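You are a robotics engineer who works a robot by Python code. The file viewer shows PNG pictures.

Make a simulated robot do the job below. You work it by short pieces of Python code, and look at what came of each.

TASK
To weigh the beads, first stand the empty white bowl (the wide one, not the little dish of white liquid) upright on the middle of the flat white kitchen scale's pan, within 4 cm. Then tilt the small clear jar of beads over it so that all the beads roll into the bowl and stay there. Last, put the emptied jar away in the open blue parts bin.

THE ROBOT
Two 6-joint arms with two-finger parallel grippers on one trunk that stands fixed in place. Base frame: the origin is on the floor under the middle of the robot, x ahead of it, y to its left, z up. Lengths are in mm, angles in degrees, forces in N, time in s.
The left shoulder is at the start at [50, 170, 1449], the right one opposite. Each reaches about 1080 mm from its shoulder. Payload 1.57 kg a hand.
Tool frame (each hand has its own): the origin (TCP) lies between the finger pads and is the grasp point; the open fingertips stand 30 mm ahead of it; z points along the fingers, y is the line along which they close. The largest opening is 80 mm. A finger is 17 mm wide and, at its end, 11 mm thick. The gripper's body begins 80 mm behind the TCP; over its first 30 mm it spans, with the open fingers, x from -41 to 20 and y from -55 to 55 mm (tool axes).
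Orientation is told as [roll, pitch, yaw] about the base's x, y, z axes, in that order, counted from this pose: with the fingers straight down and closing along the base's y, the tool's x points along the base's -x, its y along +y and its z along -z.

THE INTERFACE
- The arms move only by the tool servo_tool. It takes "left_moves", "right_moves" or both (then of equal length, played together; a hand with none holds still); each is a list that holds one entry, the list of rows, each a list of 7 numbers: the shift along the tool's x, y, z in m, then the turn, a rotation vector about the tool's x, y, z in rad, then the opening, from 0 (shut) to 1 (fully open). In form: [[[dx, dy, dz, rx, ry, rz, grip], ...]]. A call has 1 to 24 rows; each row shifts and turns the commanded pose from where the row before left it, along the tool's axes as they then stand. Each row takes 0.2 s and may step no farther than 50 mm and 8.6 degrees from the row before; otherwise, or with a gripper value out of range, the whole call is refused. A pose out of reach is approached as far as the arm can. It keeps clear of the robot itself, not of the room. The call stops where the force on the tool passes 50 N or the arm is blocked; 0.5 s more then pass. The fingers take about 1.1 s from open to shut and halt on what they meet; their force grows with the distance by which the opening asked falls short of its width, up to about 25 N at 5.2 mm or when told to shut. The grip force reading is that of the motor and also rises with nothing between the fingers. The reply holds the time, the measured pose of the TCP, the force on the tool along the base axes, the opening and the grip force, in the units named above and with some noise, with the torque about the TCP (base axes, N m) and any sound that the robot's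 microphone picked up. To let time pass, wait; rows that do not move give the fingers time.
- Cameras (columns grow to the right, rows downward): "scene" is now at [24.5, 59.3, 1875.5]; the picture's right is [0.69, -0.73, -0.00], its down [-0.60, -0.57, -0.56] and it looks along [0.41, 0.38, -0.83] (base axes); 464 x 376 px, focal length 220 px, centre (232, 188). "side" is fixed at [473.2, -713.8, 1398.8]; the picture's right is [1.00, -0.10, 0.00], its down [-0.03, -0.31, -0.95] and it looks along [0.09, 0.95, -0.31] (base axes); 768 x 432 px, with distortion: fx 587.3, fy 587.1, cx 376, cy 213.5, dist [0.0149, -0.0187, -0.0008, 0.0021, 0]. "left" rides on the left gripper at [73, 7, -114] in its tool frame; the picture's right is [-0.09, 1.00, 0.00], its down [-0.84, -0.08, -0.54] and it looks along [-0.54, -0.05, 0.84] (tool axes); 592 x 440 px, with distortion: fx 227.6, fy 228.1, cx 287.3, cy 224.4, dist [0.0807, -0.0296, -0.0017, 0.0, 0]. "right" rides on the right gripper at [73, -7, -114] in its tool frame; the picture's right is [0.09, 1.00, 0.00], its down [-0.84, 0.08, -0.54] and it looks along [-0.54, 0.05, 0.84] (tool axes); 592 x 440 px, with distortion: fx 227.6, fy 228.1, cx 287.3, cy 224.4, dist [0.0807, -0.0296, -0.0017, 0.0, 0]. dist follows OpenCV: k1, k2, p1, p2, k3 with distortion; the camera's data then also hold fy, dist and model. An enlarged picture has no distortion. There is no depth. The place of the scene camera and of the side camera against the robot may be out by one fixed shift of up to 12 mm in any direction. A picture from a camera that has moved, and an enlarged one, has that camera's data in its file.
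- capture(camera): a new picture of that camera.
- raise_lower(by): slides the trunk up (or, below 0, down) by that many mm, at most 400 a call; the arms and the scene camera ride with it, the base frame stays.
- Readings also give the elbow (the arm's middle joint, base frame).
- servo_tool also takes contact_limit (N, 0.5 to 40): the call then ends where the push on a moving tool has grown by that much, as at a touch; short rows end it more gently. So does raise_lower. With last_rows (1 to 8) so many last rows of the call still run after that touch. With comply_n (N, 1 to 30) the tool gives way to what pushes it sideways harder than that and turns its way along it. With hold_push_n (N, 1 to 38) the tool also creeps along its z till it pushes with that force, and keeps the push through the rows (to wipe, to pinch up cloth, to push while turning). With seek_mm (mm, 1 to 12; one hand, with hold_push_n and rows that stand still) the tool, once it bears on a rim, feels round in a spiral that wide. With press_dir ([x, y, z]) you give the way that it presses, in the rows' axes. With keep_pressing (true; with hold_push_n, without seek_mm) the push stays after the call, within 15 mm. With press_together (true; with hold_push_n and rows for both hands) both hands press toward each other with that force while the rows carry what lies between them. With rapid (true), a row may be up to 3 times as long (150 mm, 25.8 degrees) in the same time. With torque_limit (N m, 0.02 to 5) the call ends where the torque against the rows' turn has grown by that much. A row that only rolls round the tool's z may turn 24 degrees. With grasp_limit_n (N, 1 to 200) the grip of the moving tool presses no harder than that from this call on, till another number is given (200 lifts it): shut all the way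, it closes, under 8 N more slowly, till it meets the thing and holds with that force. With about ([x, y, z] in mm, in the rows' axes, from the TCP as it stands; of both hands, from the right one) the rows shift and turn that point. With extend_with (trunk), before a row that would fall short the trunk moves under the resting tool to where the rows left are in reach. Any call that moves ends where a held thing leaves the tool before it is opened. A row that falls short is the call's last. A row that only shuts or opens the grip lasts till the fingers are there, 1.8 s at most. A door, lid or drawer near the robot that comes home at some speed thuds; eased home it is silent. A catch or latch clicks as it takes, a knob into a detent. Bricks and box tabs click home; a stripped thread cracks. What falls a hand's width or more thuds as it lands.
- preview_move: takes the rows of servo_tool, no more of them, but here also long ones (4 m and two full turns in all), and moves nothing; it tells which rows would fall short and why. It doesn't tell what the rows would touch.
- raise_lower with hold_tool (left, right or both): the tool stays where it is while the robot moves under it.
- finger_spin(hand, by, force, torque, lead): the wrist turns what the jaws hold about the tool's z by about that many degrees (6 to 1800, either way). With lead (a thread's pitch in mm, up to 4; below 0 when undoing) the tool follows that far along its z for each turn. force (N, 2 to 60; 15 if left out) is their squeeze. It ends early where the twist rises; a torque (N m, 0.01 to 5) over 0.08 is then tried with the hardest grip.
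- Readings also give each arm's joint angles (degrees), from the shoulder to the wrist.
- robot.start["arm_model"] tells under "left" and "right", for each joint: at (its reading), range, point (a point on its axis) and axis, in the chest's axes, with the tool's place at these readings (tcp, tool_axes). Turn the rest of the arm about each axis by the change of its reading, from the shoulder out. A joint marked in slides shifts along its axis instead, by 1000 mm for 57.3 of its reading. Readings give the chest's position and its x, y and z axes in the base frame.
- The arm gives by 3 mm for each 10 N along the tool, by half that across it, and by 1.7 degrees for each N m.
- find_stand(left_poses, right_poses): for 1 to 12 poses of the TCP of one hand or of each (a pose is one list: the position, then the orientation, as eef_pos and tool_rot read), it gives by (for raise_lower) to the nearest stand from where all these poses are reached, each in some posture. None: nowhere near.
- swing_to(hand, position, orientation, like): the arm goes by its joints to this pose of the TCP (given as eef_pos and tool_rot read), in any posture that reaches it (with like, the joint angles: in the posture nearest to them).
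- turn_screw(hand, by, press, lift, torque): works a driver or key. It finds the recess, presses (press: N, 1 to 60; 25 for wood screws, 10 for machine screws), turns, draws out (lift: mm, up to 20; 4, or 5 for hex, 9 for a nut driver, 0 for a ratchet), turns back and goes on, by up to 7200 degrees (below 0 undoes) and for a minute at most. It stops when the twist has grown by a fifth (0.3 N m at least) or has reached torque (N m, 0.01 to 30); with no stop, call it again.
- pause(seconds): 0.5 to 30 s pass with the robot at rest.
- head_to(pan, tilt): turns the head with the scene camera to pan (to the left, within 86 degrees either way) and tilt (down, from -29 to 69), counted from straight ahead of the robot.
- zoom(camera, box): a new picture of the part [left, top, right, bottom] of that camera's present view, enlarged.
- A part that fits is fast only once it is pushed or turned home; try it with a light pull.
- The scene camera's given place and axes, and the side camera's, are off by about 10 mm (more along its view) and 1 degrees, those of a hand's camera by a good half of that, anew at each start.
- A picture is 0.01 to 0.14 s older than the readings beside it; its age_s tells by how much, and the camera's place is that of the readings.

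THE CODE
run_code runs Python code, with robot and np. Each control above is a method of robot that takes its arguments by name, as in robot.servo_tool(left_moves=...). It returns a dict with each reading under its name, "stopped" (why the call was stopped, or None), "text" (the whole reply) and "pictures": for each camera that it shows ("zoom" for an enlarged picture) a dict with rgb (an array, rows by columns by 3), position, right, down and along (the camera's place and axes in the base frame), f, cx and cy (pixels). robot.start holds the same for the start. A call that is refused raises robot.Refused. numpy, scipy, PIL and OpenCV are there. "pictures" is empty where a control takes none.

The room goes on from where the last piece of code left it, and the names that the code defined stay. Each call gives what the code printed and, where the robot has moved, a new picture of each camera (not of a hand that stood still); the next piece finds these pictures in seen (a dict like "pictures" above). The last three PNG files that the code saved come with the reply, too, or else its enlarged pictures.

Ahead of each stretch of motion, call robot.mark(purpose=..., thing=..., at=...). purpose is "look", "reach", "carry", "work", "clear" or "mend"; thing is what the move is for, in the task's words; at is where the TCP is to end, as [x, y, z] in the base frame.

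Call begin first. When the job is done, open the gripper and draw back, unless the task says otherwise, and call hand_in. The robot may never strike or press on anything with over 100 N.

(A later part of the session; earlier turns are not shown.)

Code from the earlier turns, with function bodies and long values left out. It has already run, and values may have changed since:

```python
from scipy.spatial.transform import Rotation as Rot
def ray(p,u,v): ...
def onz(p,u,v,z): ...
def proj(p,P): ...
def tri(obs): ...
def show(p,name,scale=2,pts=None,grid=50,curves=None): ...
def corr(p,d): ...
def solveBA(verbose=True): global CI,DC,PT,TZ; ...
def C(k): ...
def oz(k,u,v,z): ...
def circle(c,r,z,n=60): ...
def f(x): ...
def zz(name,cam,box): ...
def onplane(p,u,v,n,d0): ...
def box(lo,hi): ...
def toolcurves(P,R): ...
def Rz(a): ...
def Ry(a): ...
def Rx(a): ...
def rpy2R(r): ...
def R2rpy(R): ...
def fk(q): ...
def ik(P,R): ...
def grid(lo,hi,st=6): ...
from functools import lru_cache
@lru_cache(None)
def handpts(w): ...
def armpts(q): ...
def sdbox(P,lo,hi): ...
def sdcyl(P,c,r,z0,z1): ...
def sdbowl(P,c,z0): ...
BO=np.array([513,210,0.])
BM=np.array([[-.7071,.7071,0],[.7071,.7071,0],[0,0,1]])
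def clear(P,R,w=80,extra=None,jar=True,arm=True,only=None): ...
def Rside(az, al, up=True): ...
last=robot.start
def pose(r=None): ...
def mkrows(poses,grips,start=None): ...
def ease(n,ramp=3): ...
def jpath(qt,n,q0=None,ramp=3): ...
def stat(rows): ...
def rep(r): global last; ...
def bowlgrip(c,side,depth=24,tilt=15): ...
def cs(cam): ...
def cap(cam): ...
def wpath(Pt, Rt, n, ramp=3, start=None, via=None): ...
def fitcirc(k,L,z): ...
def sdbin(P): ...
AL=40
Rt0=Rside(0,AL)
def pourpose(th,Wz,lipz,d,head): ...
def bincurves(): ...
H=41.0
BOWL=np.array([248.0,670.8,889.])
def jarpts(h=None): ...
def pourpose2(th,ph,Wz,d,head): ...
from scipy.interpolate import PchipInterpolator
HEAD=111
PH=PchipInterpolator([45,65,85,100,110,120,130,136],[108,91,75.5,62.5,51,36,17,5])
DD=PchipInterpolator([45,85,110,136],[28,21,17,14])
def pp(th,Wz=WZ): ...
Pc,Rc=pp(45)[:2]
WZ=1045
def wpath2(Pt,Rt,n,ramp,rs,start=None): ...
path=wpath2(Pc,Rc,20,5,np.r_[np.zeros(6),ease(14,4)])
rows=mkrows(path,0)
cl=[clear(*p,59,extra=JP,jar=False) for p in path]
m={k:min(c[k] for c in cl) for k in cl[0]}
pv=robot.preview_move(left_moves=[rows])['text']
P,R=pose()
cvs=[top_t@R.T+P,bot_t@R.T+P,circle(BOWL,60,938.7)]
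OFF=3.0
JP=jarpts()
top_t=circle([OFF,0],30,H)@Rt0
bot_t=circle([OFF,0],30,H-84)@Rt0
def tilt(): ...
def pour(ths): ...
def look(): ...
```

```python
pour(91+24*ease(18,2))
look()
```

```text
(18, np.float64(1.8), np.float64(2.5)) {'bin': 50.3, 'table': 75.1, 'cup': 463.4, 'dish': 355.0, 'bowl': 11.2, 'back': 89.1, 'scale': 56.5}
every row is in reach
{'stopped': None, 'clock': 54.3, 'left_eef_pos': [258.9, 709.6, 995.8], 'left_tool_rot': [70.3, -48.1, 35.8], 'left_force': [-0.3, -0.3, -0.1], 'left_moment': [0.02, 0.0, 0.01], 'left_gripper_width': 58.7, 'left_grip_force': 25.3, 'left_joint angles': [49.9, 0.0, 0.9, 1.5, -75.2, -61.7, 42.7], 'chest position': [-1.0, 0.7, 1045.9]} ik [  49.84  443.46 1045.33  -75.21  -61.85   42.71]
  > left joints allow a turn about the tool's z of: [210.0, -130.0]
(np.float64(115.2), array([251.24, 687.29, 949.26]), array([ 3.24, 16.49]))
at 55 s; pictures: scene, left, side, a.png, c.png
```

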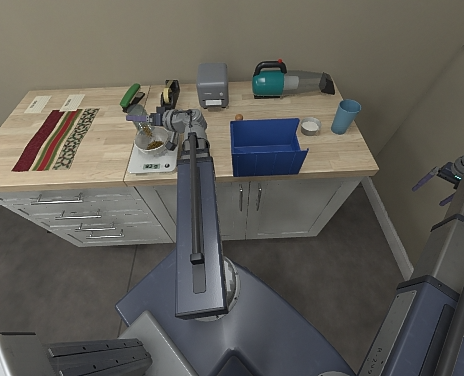

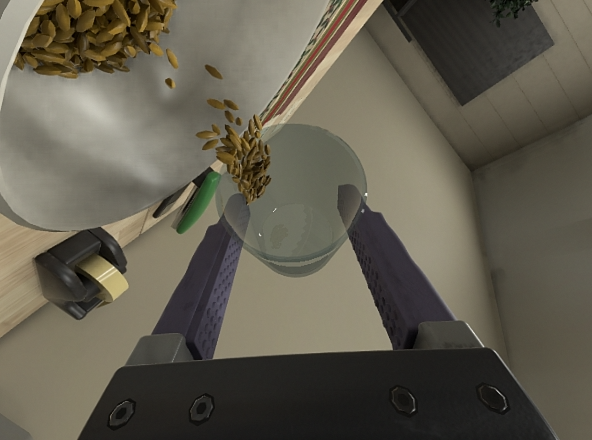

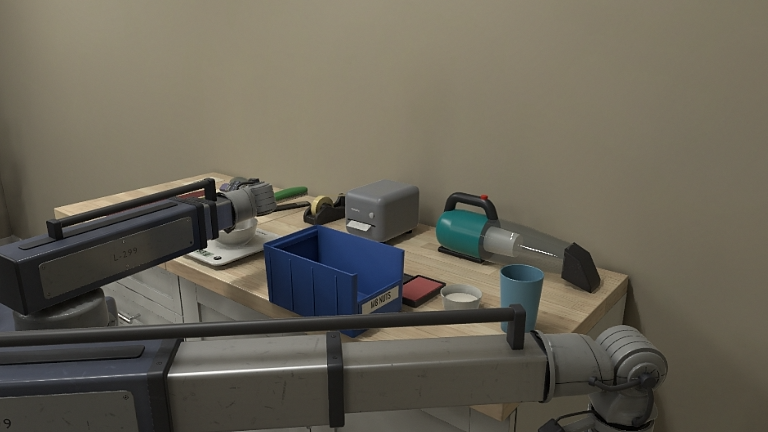

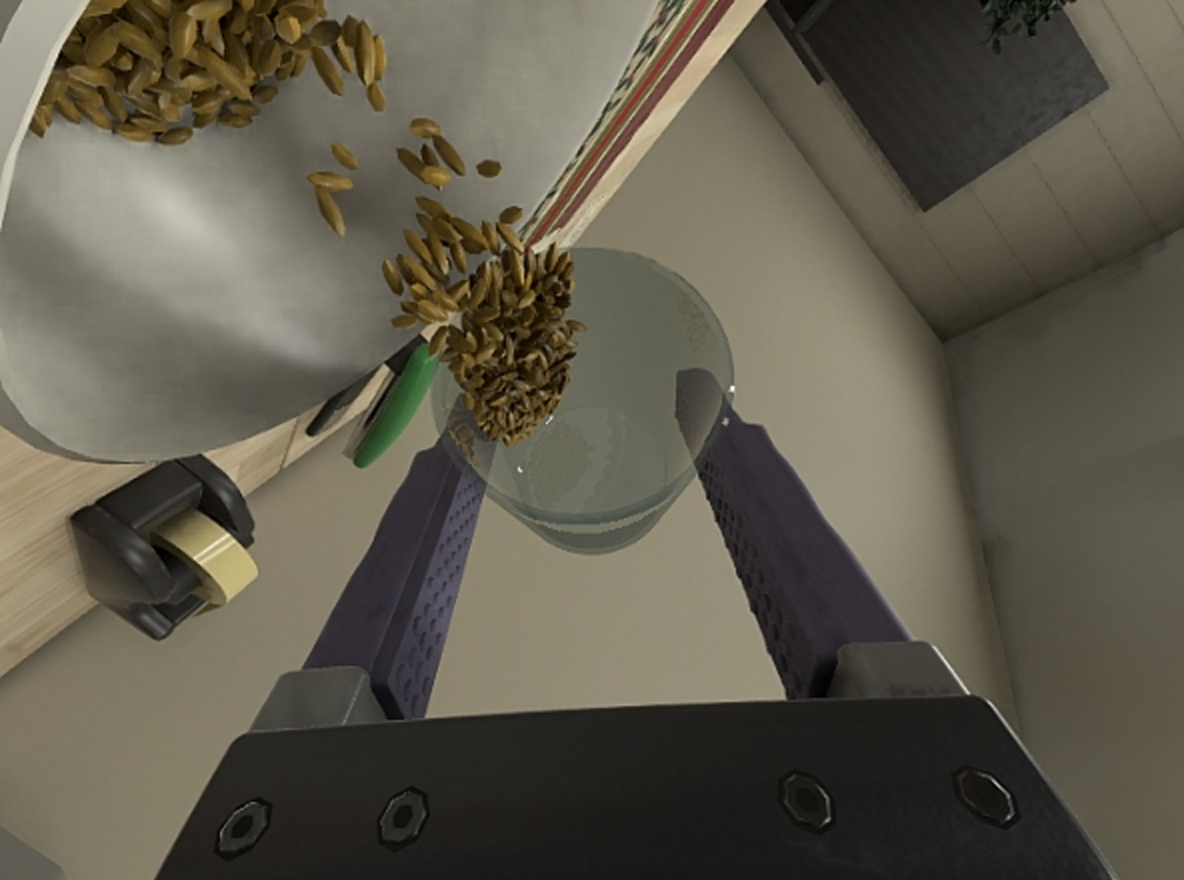

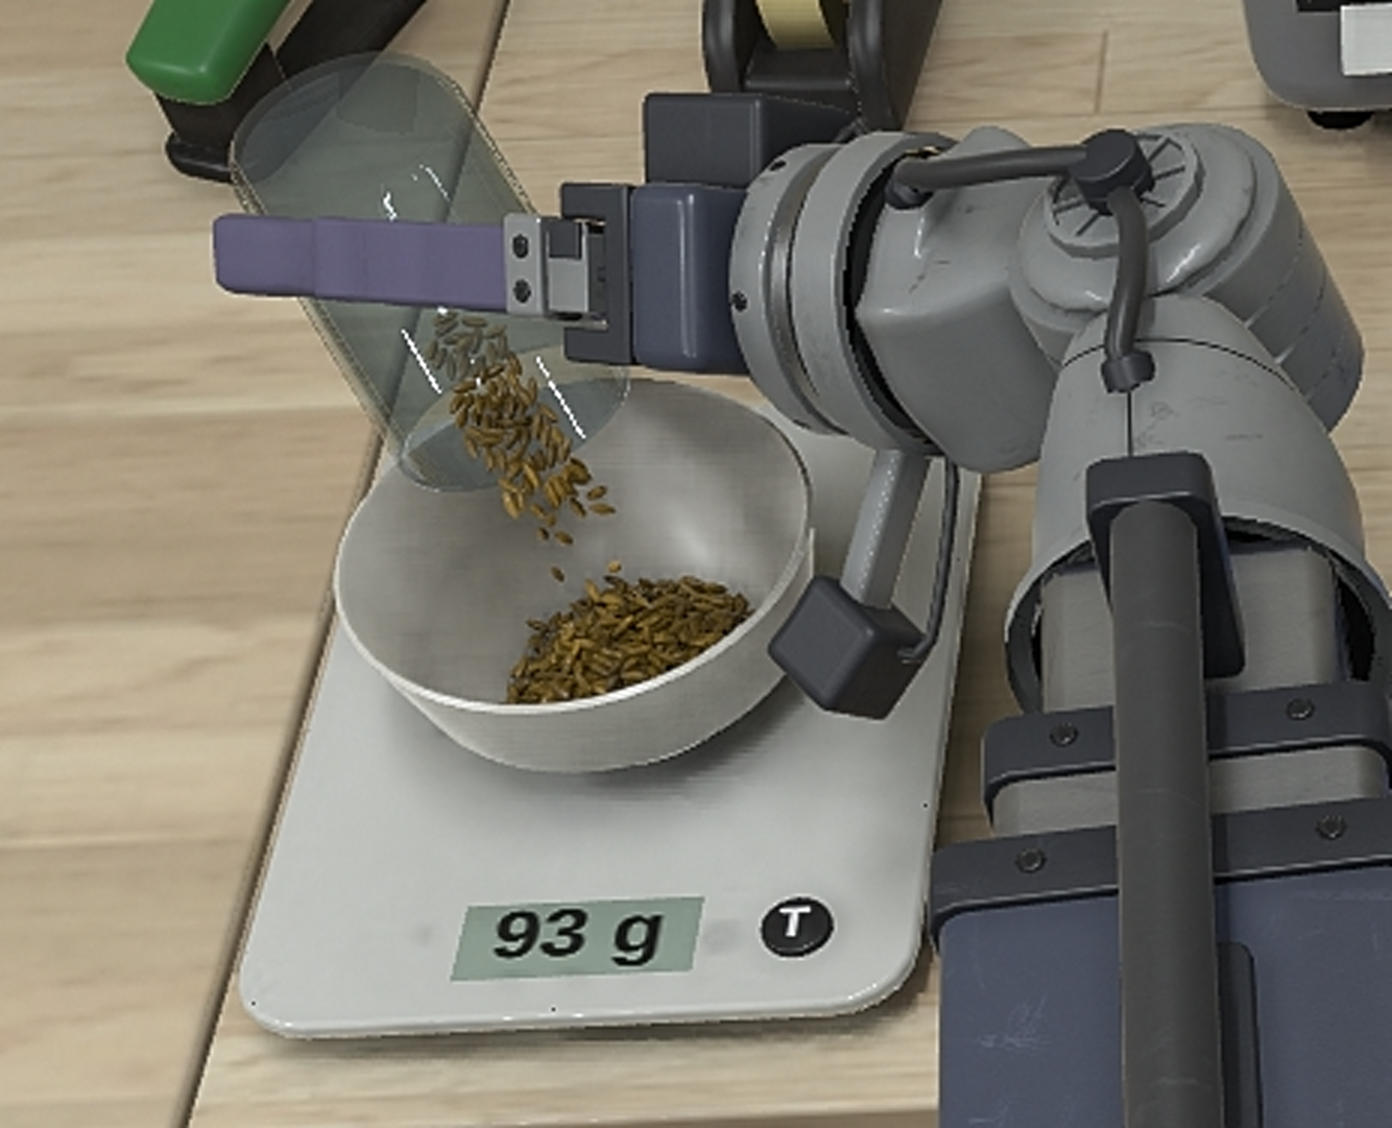

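```python
DD=PchipInterpolator([45,85,115,136],[28,21,17,19])
pour(115.2+9.8*ease(8,2))
look()
show(zz('l_j','left',[190,100,400,290]),'b',2,grid=0)
```

```text
(8, np.float64(2.6), np.float64(3.1)) {'bin': 53.1, 'table': 65.3, 'cup': 471.0, 'dish': 363.0, 'bowl': 22.0, 'back': 110.3, 'scale': 46.7}
every row is in reach
{'stopped': None, 'clock': 57.7, 'left_eef_pos': [249.1, 703.1, 1002.6], 'left_tool_rot': [62.7, -65.3, 46.3], 'left_force': [0.4, 0.1, -0.4], 'left_moment': [0.0, -0.03, 0.01], 'left_gripper_width': 58.7, 'left_grip_force': 24.9, 'left_joint angles': [50.1, 0.0, 0.6, 1.2, -77.4, -61.6, 61.7], 'chest position': [-1.0, 0.6, 1045.9]} ik [  50.02  432.41 1044.76  -77.43  -61.74   61.74]
  > left joints allow a turn about the tool's z of: [230.0, -110.0]
(np.float64(124.9), array([246.54, 688.17, 952.36]), array([-1.46, 17.37]))
at 58 s; pictures: scene, left, side, a.png, c.png, b.png
```

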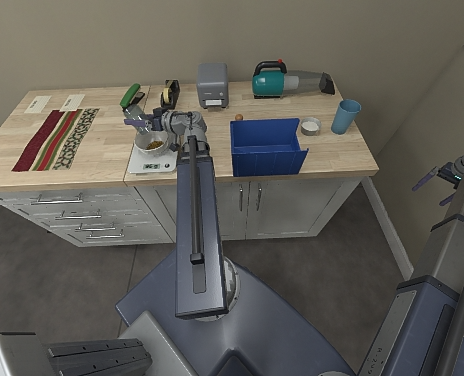

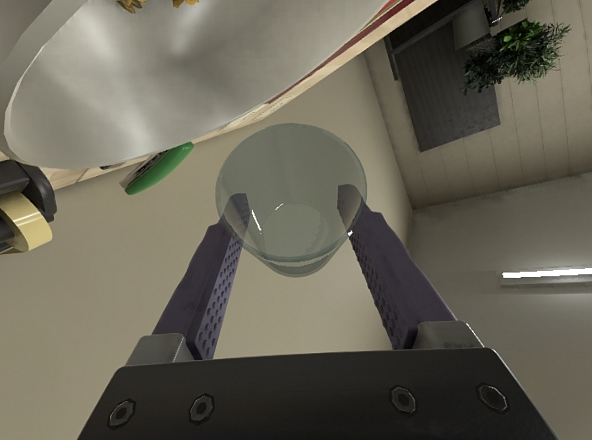

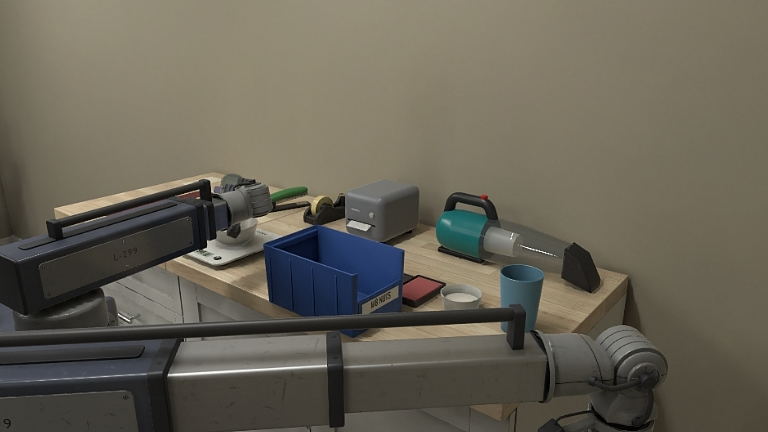

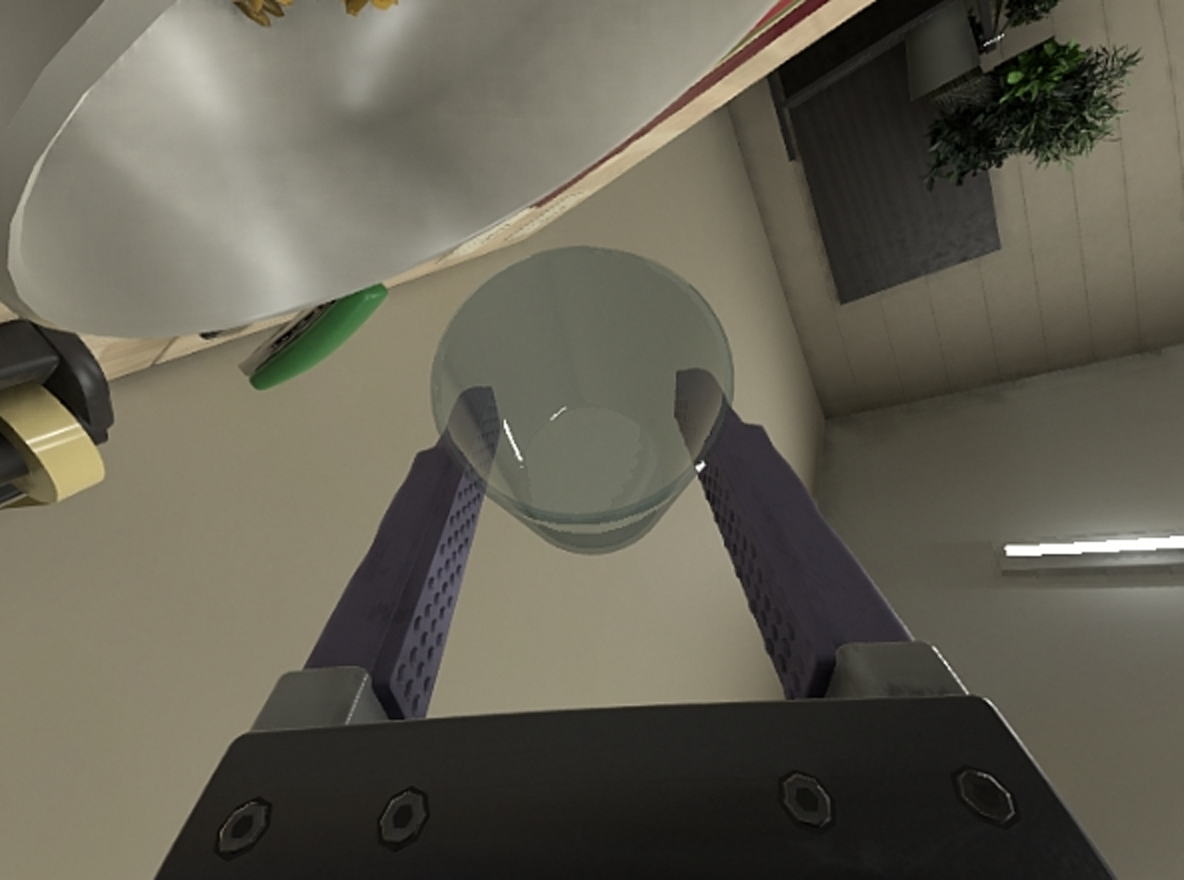

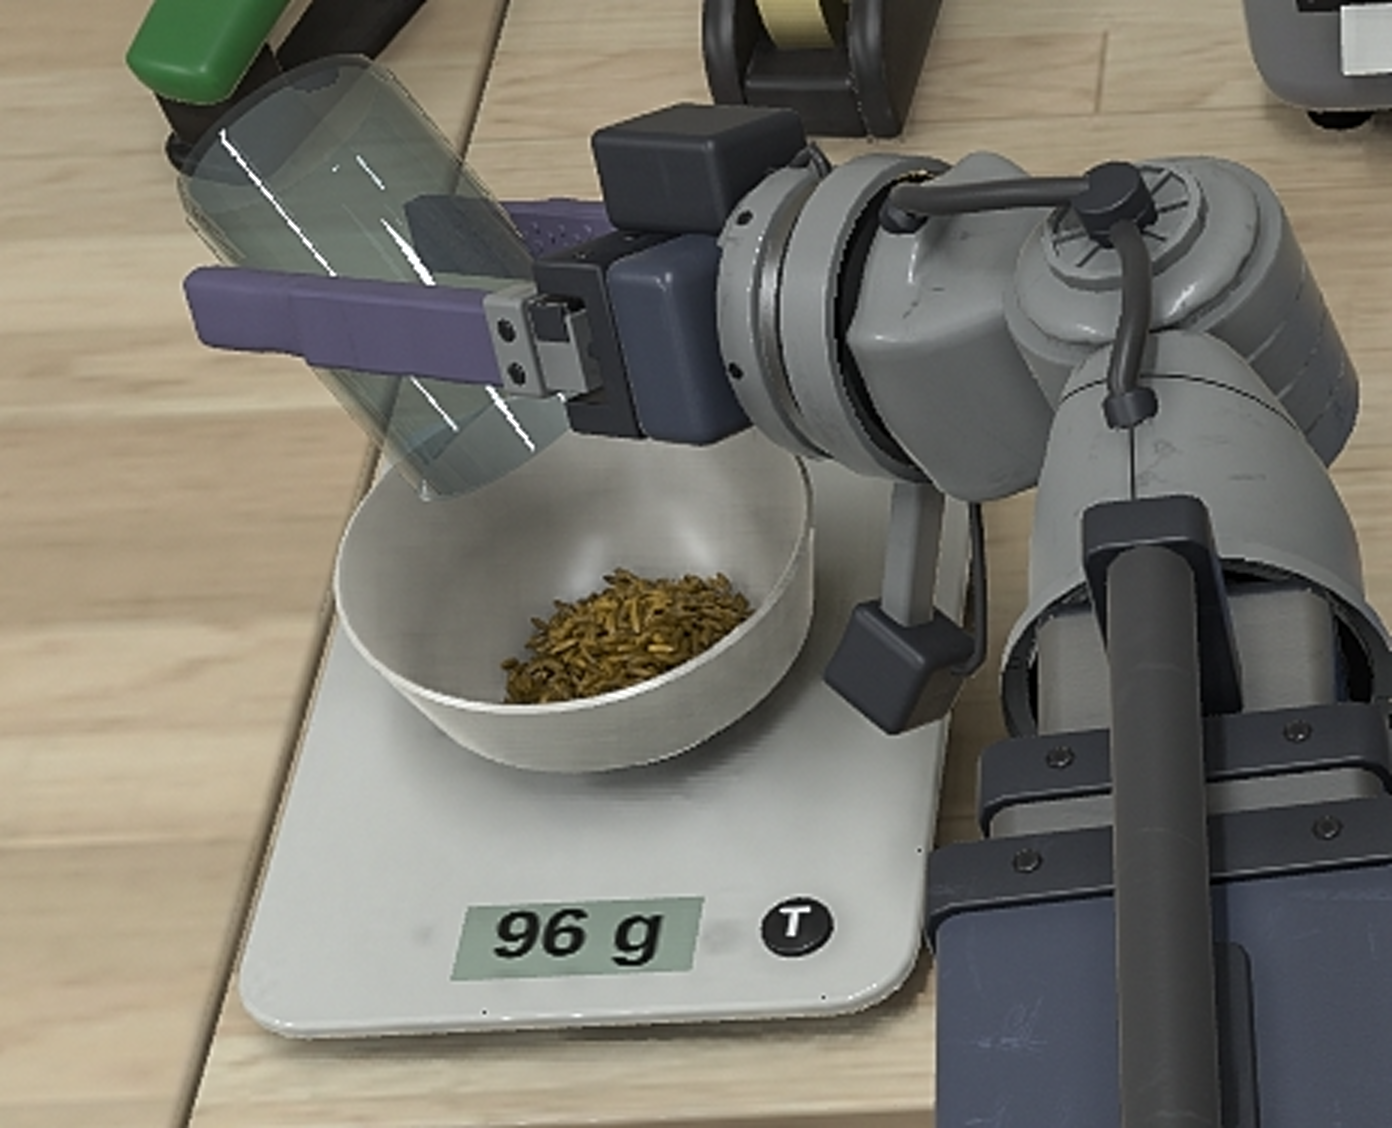

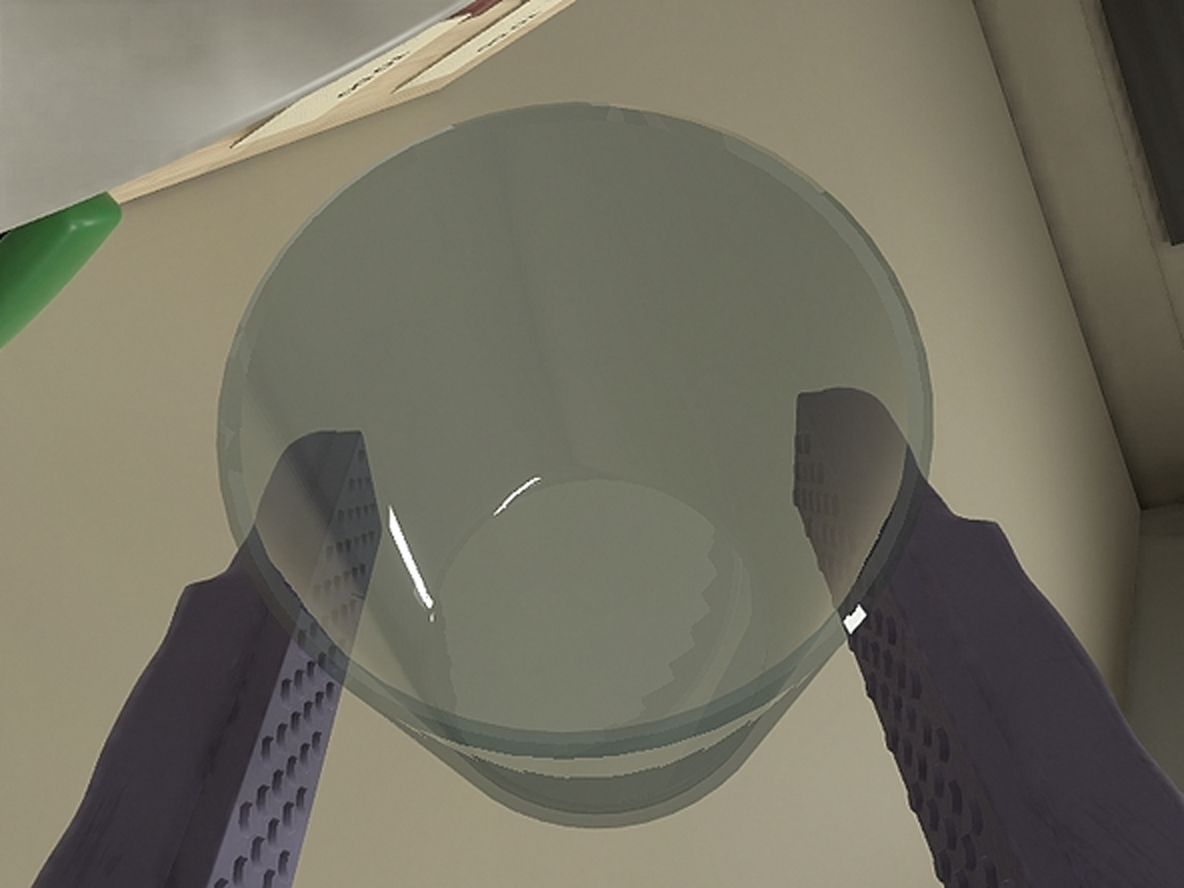

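```python
tb=lambda X:BM@(X-BO)
print('floor',[tb(oz('l_bin',*q,874)) for q in[(632,318),(822,640),(380,428),(462,612)]])
print('top',[tb(oz('l_bin',*q,994.6)) for q in[(570,52),(888,540),(192,225),(402,712),(868,560)]])
print('front',[tb(oz('left4',*q,939)) for q in[(203,356),(643,144)]])
_hp=handpts
@lru_cache(None)
def handpts(w): return np.concatenate([_hp(w),grid([-48,-25,-145],[-20,25,-100])])
def sdbin(P):
    Q=(P-BO)@BM.T
    return np.min([sdbox(Q,*b) for b in[([-3,-3,870],[234,4,995]),([-3,141,870],[234,147,995]),([220,-3,870],[234,147,995]),([-4,-3,870],[4,147,939]),([-3,-3,870],[3,9,995]),([-3,134,870],[3,147,995])]],0)
for u in(100,115,130):
  for v in(74,78,82):
    P=BO+BM.T@[u,v,874+43]
    for az in np.arange(135,100,-.5):
        R=Rside(az,AL);q=ik(P,R)
        if q[4]>-112: break
    print(u,v,az,q,[min(clear(P+[0,0,dz],R,w,extra=JP,jar=False)['bin'] for dz in(0,15,30,50,70,90)) for w in(59,70)])
```

```text
floor [array([216.08, 137.66, 874.  ]), array([ 25.16, 133.66, 874.  ]), array([224.7 ,   6.79, 874.  ]), array([117.01,   3.73, 874.  ])]
top [array([227.78, 147.03, 994.6 ]), array([  1.44, 144.03, 994.6 ]), array([230.18,  -0.17, 994.6 ]), array([ 25.96,  -2.17, 994.6 ]), array([ -1.08, 135.78, 994.6 ])]
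front [array([ -2.07,   8.87, 939.  ]), array([ -2.91, 134.26, 939.  ])]
100 74 121.0 [   1.96  532.43 1058.41  -46.18 -111.83  -70.36] [1.9, 1.8]
100 78 121.5 [   2.32  536.64 1058.41  -46.14 -111.93  -70.26] [1.9, 1.9]
100 82 121.5 [   2.61  539.59 1058.41  -46.22 -111.72  -70.47] [1.9, 1.9]
115 74 122.5 [   3.39  526.18 1058.41  -46.16 -111.88  -70.31] [5.6, 3.5]
115 78 123.0 [   3.75  530.46 1058.41  -46.12 -111.98  -70.21] [5.6, 5.6]
115 82 123.0 [   4.04  533.48 1058.41  -46.2  -111.77  -70.42] [5.6, 5.6]
130 74 124.0 [   4.87  520.22 1058.41  -46.15 -111.9   -70.29] [10.6, 5.2]
130 78 124.5 [   5.23  524.57 1058.41  -46.11 -112.    -70.18] [11.4, 9.7]
130 82 124.5 [   5.5   527.65 1058.41  -46.19 -111.8   -70.39] [11.4, 8.6]
at 58 s; pictures: none, as the robot has not moved
```

```python
Pb=BO+BM.T@[140,78,874+43];Rb=Rside(125.5,AL);print(Pb,ik(Pb,Rb),[min(clear(Pb+[0,0,dz],Rb,w,extra=JP,jar=False)['bin'] for dz in(-3,0,15,30,50,70,90)) for w in(59,70)],clear(Pb,Rb,70,extra=JP,jar=False))
P,R=pose();UP=162
st=(P+[0,0,UP],R)
path=wpath2(Pb,Rb,21,4,ease(21,3),start=st);rows=mkrows(path,0,st)
cl=[clear(*p,59,extra=JP,jar=False) for p in path];m={k:min(c[k] for c in cl) for k in cl[0]};print(stat(rows),m,min(ik(*p)[1] for p in path),min(ik(*p)[4] for p in path))
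mu=min(min(clear(P+[0,0,dz],R,59,extra=JP,jar=False).values()) for dz in range(0,160,20));print(mu)
if min(m.values())>20 and mu>15 and stat(rows)[2]<8.5 and min(ik(*p)[1] for p in path)>405:
    robot.mark(purpose='carry',thing='emptied jar',at=[round(float(x)) for x in Pb])
    rep(robot.raise_lower(by=UP))
    path=wpath2(Pb,Rb,21,4,ease(21,3));rows=mkrows(path,0)
    pv=robot.preview_move(left_moves=[rows])['text'];print(pv)
    if 'every row' in pv and last['stopped'] is None: rep(robot.servo_tool(left_moves=[rows]))
    P,R=pose();print(tb(P),[min(clear(np.r_[P[:2],Pb[2]+dz],R,w,extra=JP,jar=False)['bin'] for dz in(-3,0,15,30,50,70,90)) for w in(59,70)])
    def dens(c): return np.concatenate([np.linspace(a,b,12) for a,b in zip(c[:-1],c[1:])])
    show(cap('left'),'a',2,curves=[dens(np.array([[40,-3,994.6],[234,-3,994.6],[234,147,994.6],[40,147,994.6]]))@BM+BO],grid=0)
```

```text
[469.16 364.15 917.  ] [   6.23  520.8  1058.41  -46.11 -111.99  -70.19] [8.4, 8.4] {'bin': 10.9, 'table': 3.6, 'cup': 164.2, 'dish': 136.1, 'bowl': 285.1, 'back': 206.9, 'scale': 252.8}
(21, np.float64(26.7), np.float64(8.5)) {'bin': 22.2, 'table': 144.1, 'cup': 242.7, 'dish': 228.1, 'bowl': 147.4, 'back': 134.0, 'scale': 180.9} 427.2034922538629 -111.99362340900353
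34.2
at 58 s; pictures: none, as the robot has not moved
```

```python
Pb=BO+BM.T@[136,78,874+43];Rb=Rside(125,AL);print(ik(Pb,Rb))
robot.mark(purpose='carry',thing='emptied jar',at=[round(float(x)) for x in Pb])
rep(robot.raise_lower(by=UP))
path=wpath2(Pb,Rb,22,4,ease(22,3));rows=mkrows(path,0);print(stat(rows))
pv=robot.preview_move(left_moves=[rows])['text'];print(pv)
if 'every row' in pv and last['stopped'] is None: rep(robot.servo_tool(left_moves=[rows]))
P,R=pose();print(tb(P),[min(clear(np.r_[P[:2],Pb[2]+dz],R,w,extra=JP,jar=False)['bin'] for dz in(-3,0,15,30,50,70,90)) for w in(59,70)])
def dens(c): return np.concatenate([np.linspace(a,b,12) for a,b in zip(c[:-1],c[1:])])
show(cap('left'),'a',2,curves=[dens(np.array([[40,-3,994.6],[234,-3,994.6],[234,147,994.6],[40,147,994.6]]))@BM+BO],grid=0)
```

```text
[   5.81  522.04 1058.41  -46.14 -111.94  -70.25]
{'stopped': None, 'clock': 60.1, 'left_eef_pos': [250.4, 703.4, 1163.6], 'left_tool_rot': [62.7, -65.2, 46.2], 'left_force': [-1.0, 0.6, -0.3], 'left_moment': [0.01, 0.0, -0.02], 'left_gripper_width': 58.7, 'left_grip_force': 24.1, 'left_joint angles': [50.0, 0.0, 0.6, 1.2, -77.4, -61.7, 61.7], 'chest position': [1.4, 0.6, 1208.1]} ik [  49.94  433.21 1205.92  -77.38  -61.74   61.63]
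(22, np.float64(25.4), np.float64(8.0))
every row is in reach
{'stopped': None, 'clock': 65.7, 'left_eef_pos': [473.0, 360.0, 1065.7], 'left_tool_rot': [0.2, 49.9, -54.7], 'left_force': [0.1, -0.7, 0.0], 'left_moment': [0.01, 0.0, -0.02], 'left_gripper_width': 58.7, 'left_grip_force': 24.5, 'left_joint angles': [5.8, 0.0, 3.1, 3.7, -46.0, -111.8, -70.0], 'chest position': [1.7, 0.1, 1208.1]} ik [   5.69  522.89 1207.41  -45.99 -112.02  -69.92]
  > left joints allow a turn about the tool's z of: [100.0, -60.0]
[ 134.35   77.78 1065.7 ] [8.7, 8.7]
at 66 s; pictures: scene, right, left, side, a.png
```

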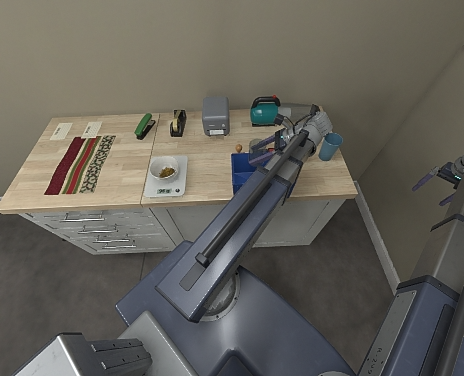

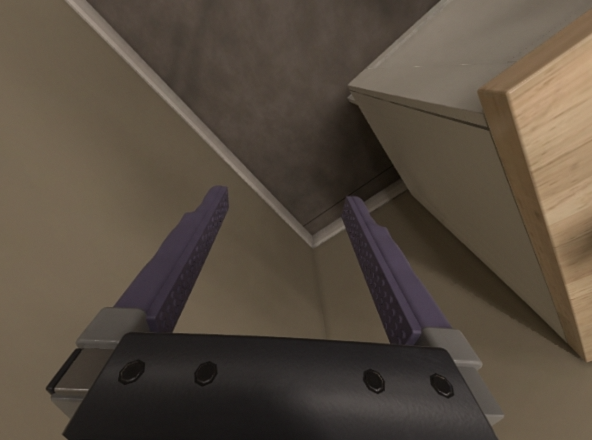

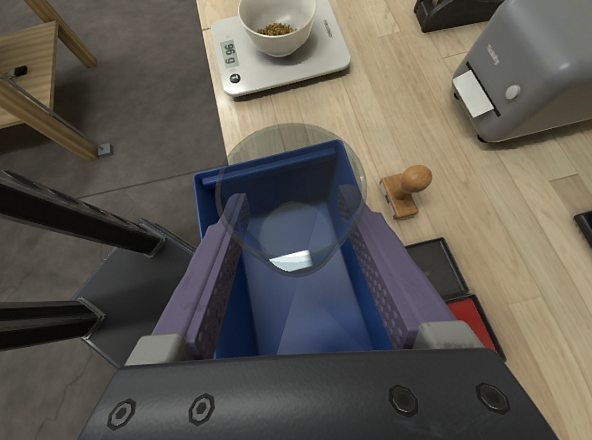

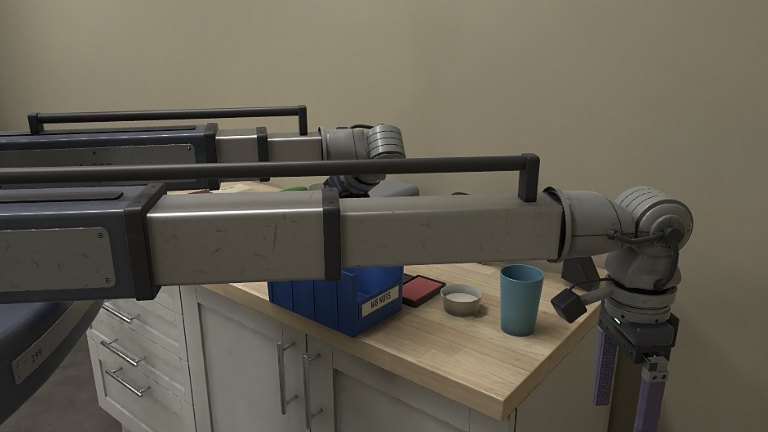

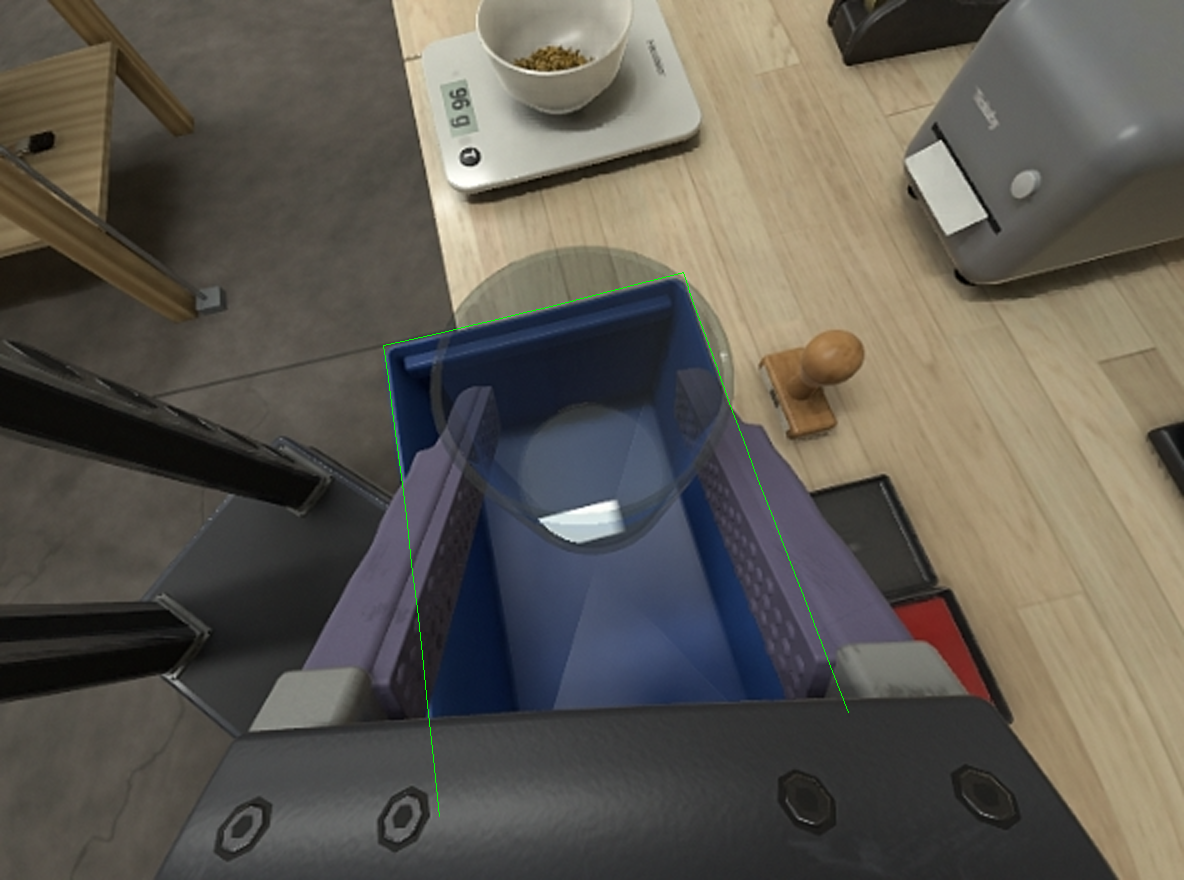

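```python
rep(robot.raise_lower(by=float(930-pose()[0][2])))
if last['stopped'] is None and np.linalg.norm(last['left_force'])<2.5:
    rep(robot.raise_lower(by=float(913.5-pose()[0][2]),contact_limit=3))
P,R=pose();print(tb(P),'jar base',P[2]-43)
show(cap('left'),'a',2,grid=0)
show(zz('c_bin4','scene',[220,85,340,190]),'c',3,curves=bincurves(),grid=0)
```

```text
{'stopped': None, 'clock': 67.8, 'left_eef_pos': [471.6, 360.6, 928.6], 'left_tool_rot': [0.3, 49.7, -54.7], 'left_force': [-0.4, 0.8, -0.7], 'left_moment': [0.0, 0.01, -0.02], 'left_gripper_width': 58.7, 'left_grip_force': 24.3, 'left_joint angles': [5.8, 0.0, 3.1, 3.7, -46.0, -111.8, -70.0], 'chest position': [0.5, -0.7, 1072.3]} ik [   5.79  520.98 1070.89  -45.85 -111.78  -69.94]
{'stopped': 'the force on the tool changed by as much as was asked; the commanded pose is now the measured one', 'clock': 69.4, 'left_eef_pos': [472.4, 360.5, 916.6], 'left_tool_rot': [0.3, 50.0, -54.7], 'left_force': [0.5, 0.3, 2.0], 'left_moment': [0.01, -0.02, 0.01], 'left_gripper_width': 58.7, 'left_grip_force': 24.2, 'left_joint angles': [5.7, 0.0, 3.2, 3.8, -46.1, -111.9, -70.0], 'chest position': [0.5, -0.2, 1060.9]} ik [   5.7   522.13 1058.01  -46.13 -111.95  -69.98]
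  > stopped: the force on the tool changed by as much as was asked; the commanded pose is now the measured one
[135.13  77.71 916.6 ] jar base 873.6
at 69 s; pictures: scene, right, left, side, a.png, c.png
```

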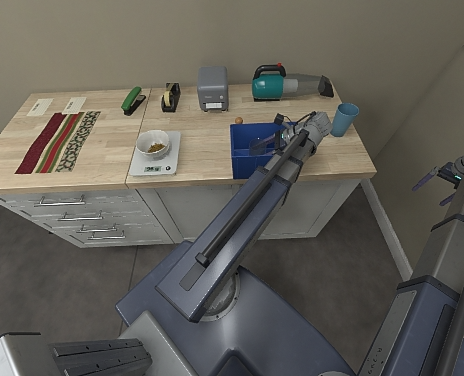

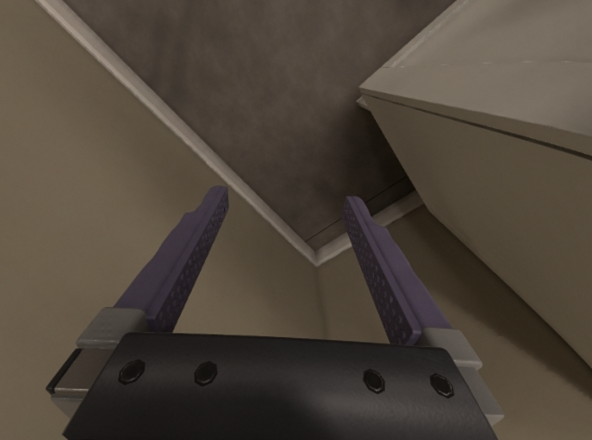

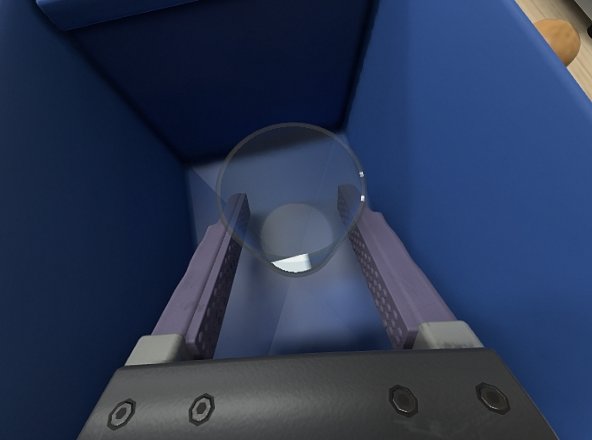

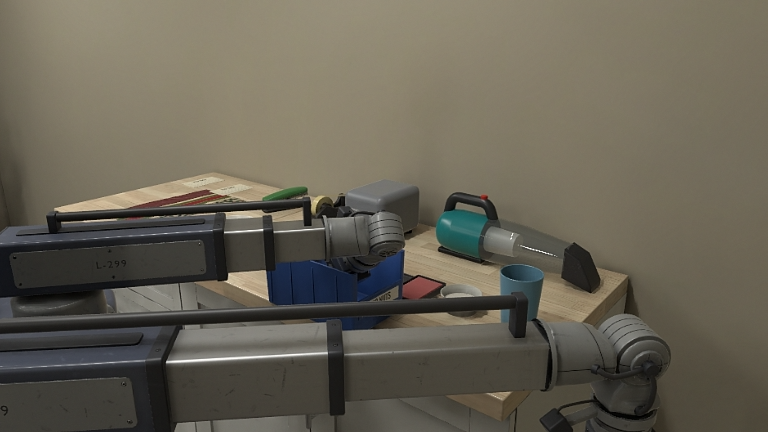

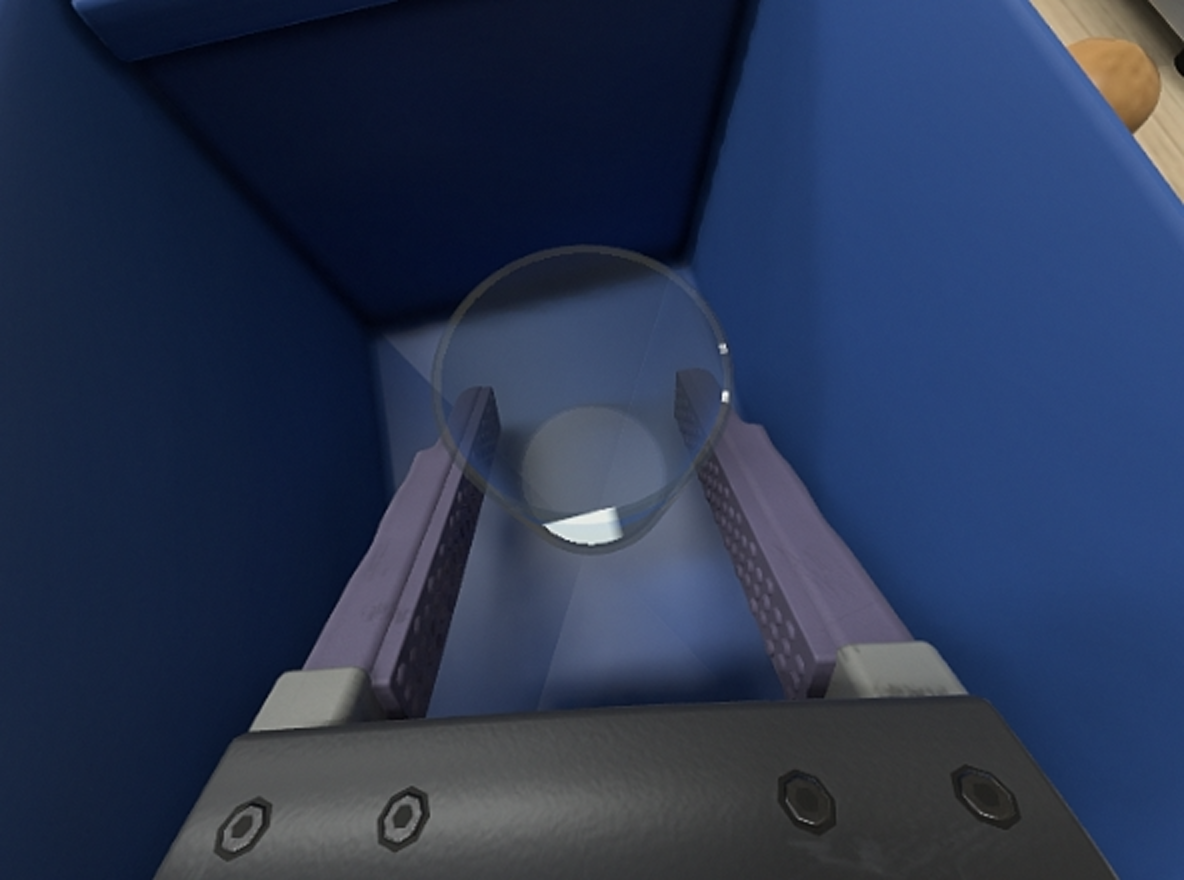

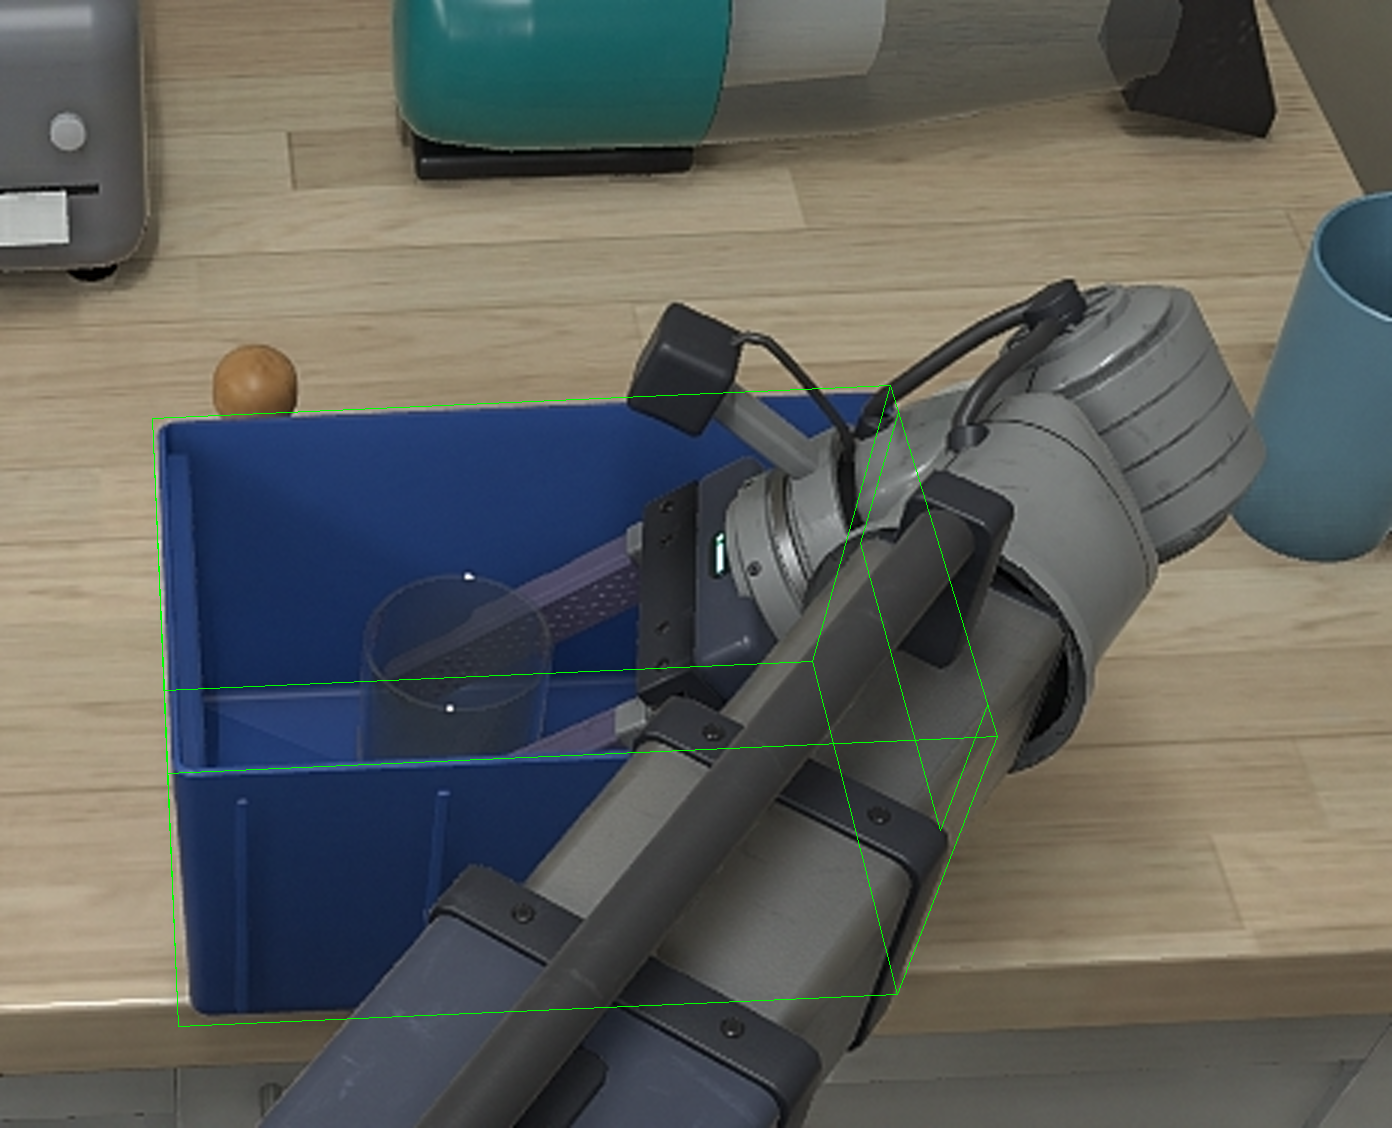

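```python
P,R=pose();JARF=P+R@(np.array([OFF,0,0])@Rt0)
robot.mark(purpose='clear',thing='emptied jar',at=[round(float(x)) for x in P+[0,0,230]])
rep(robot.servo_tool(left_moves=[[[0,0,0,0,0,0,0.9]]]))
if last['left_gripper_width']>68: rep(robot.raise_lower(by=230))
show(cap('left'),'a',2,curves=[circle(JARF,30,873.6),circle(JARF,30,957.6)],grid=0)
show(zz('c_end','scene',[115,140,235,235]),'b',3,grid=0)
show(zz('s_end','side',[140,200,560,400]),'c',2,grid=0)
```

```text
{'stopped': None, 'clock': 70.2, 'left_eef_pos': [471.5, 360.3, 917.7], 'left_tool_rot': [0.3, 50.0, -54.7], 'left_force': [0.8, -0.6, 0.1], 'left_moment': [-0.01, 0.01, -0.04], 'left_gripper_width': 72.8, 'left_grip_force': 0.1, 'left_joint angles': [5.8, 0.0, 3.1, 3.7, -46.1, -111.9, -70.0], 'chest position': [0.3, -0.2, 1061.0]} ik [   5.69  521.21 1059.11  -46.13 -111.96  -69.98]
  > left joints allow a turn about the tool's z of: [100.0, -60.0]
{'stopped': None, 'clock': 73.3, 'left_eef_pos': [472.7, 361.0, 1146.9], 'left_tool_rot': [0.3, 50.0, -54.7], 'left_force': [0.6, -0.5, 0.6], 'left_moment': [-0.02, -0.03, -0.01], 'left_gripper_width': 72.8, 'left_grip_force': 0.2, 'left_joint angles': [5.8, 0.0, 3.1, 3.7, -46.2, -111.9, -70.0], 'chest position': [0.7, 0.9, 1288.5]} ik [   5.76  522.48 1288.31  -46.15 -111.91  -70.02]
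at 73 s; pictures: scene, right, left, side, a.png, b.png, c.png
```

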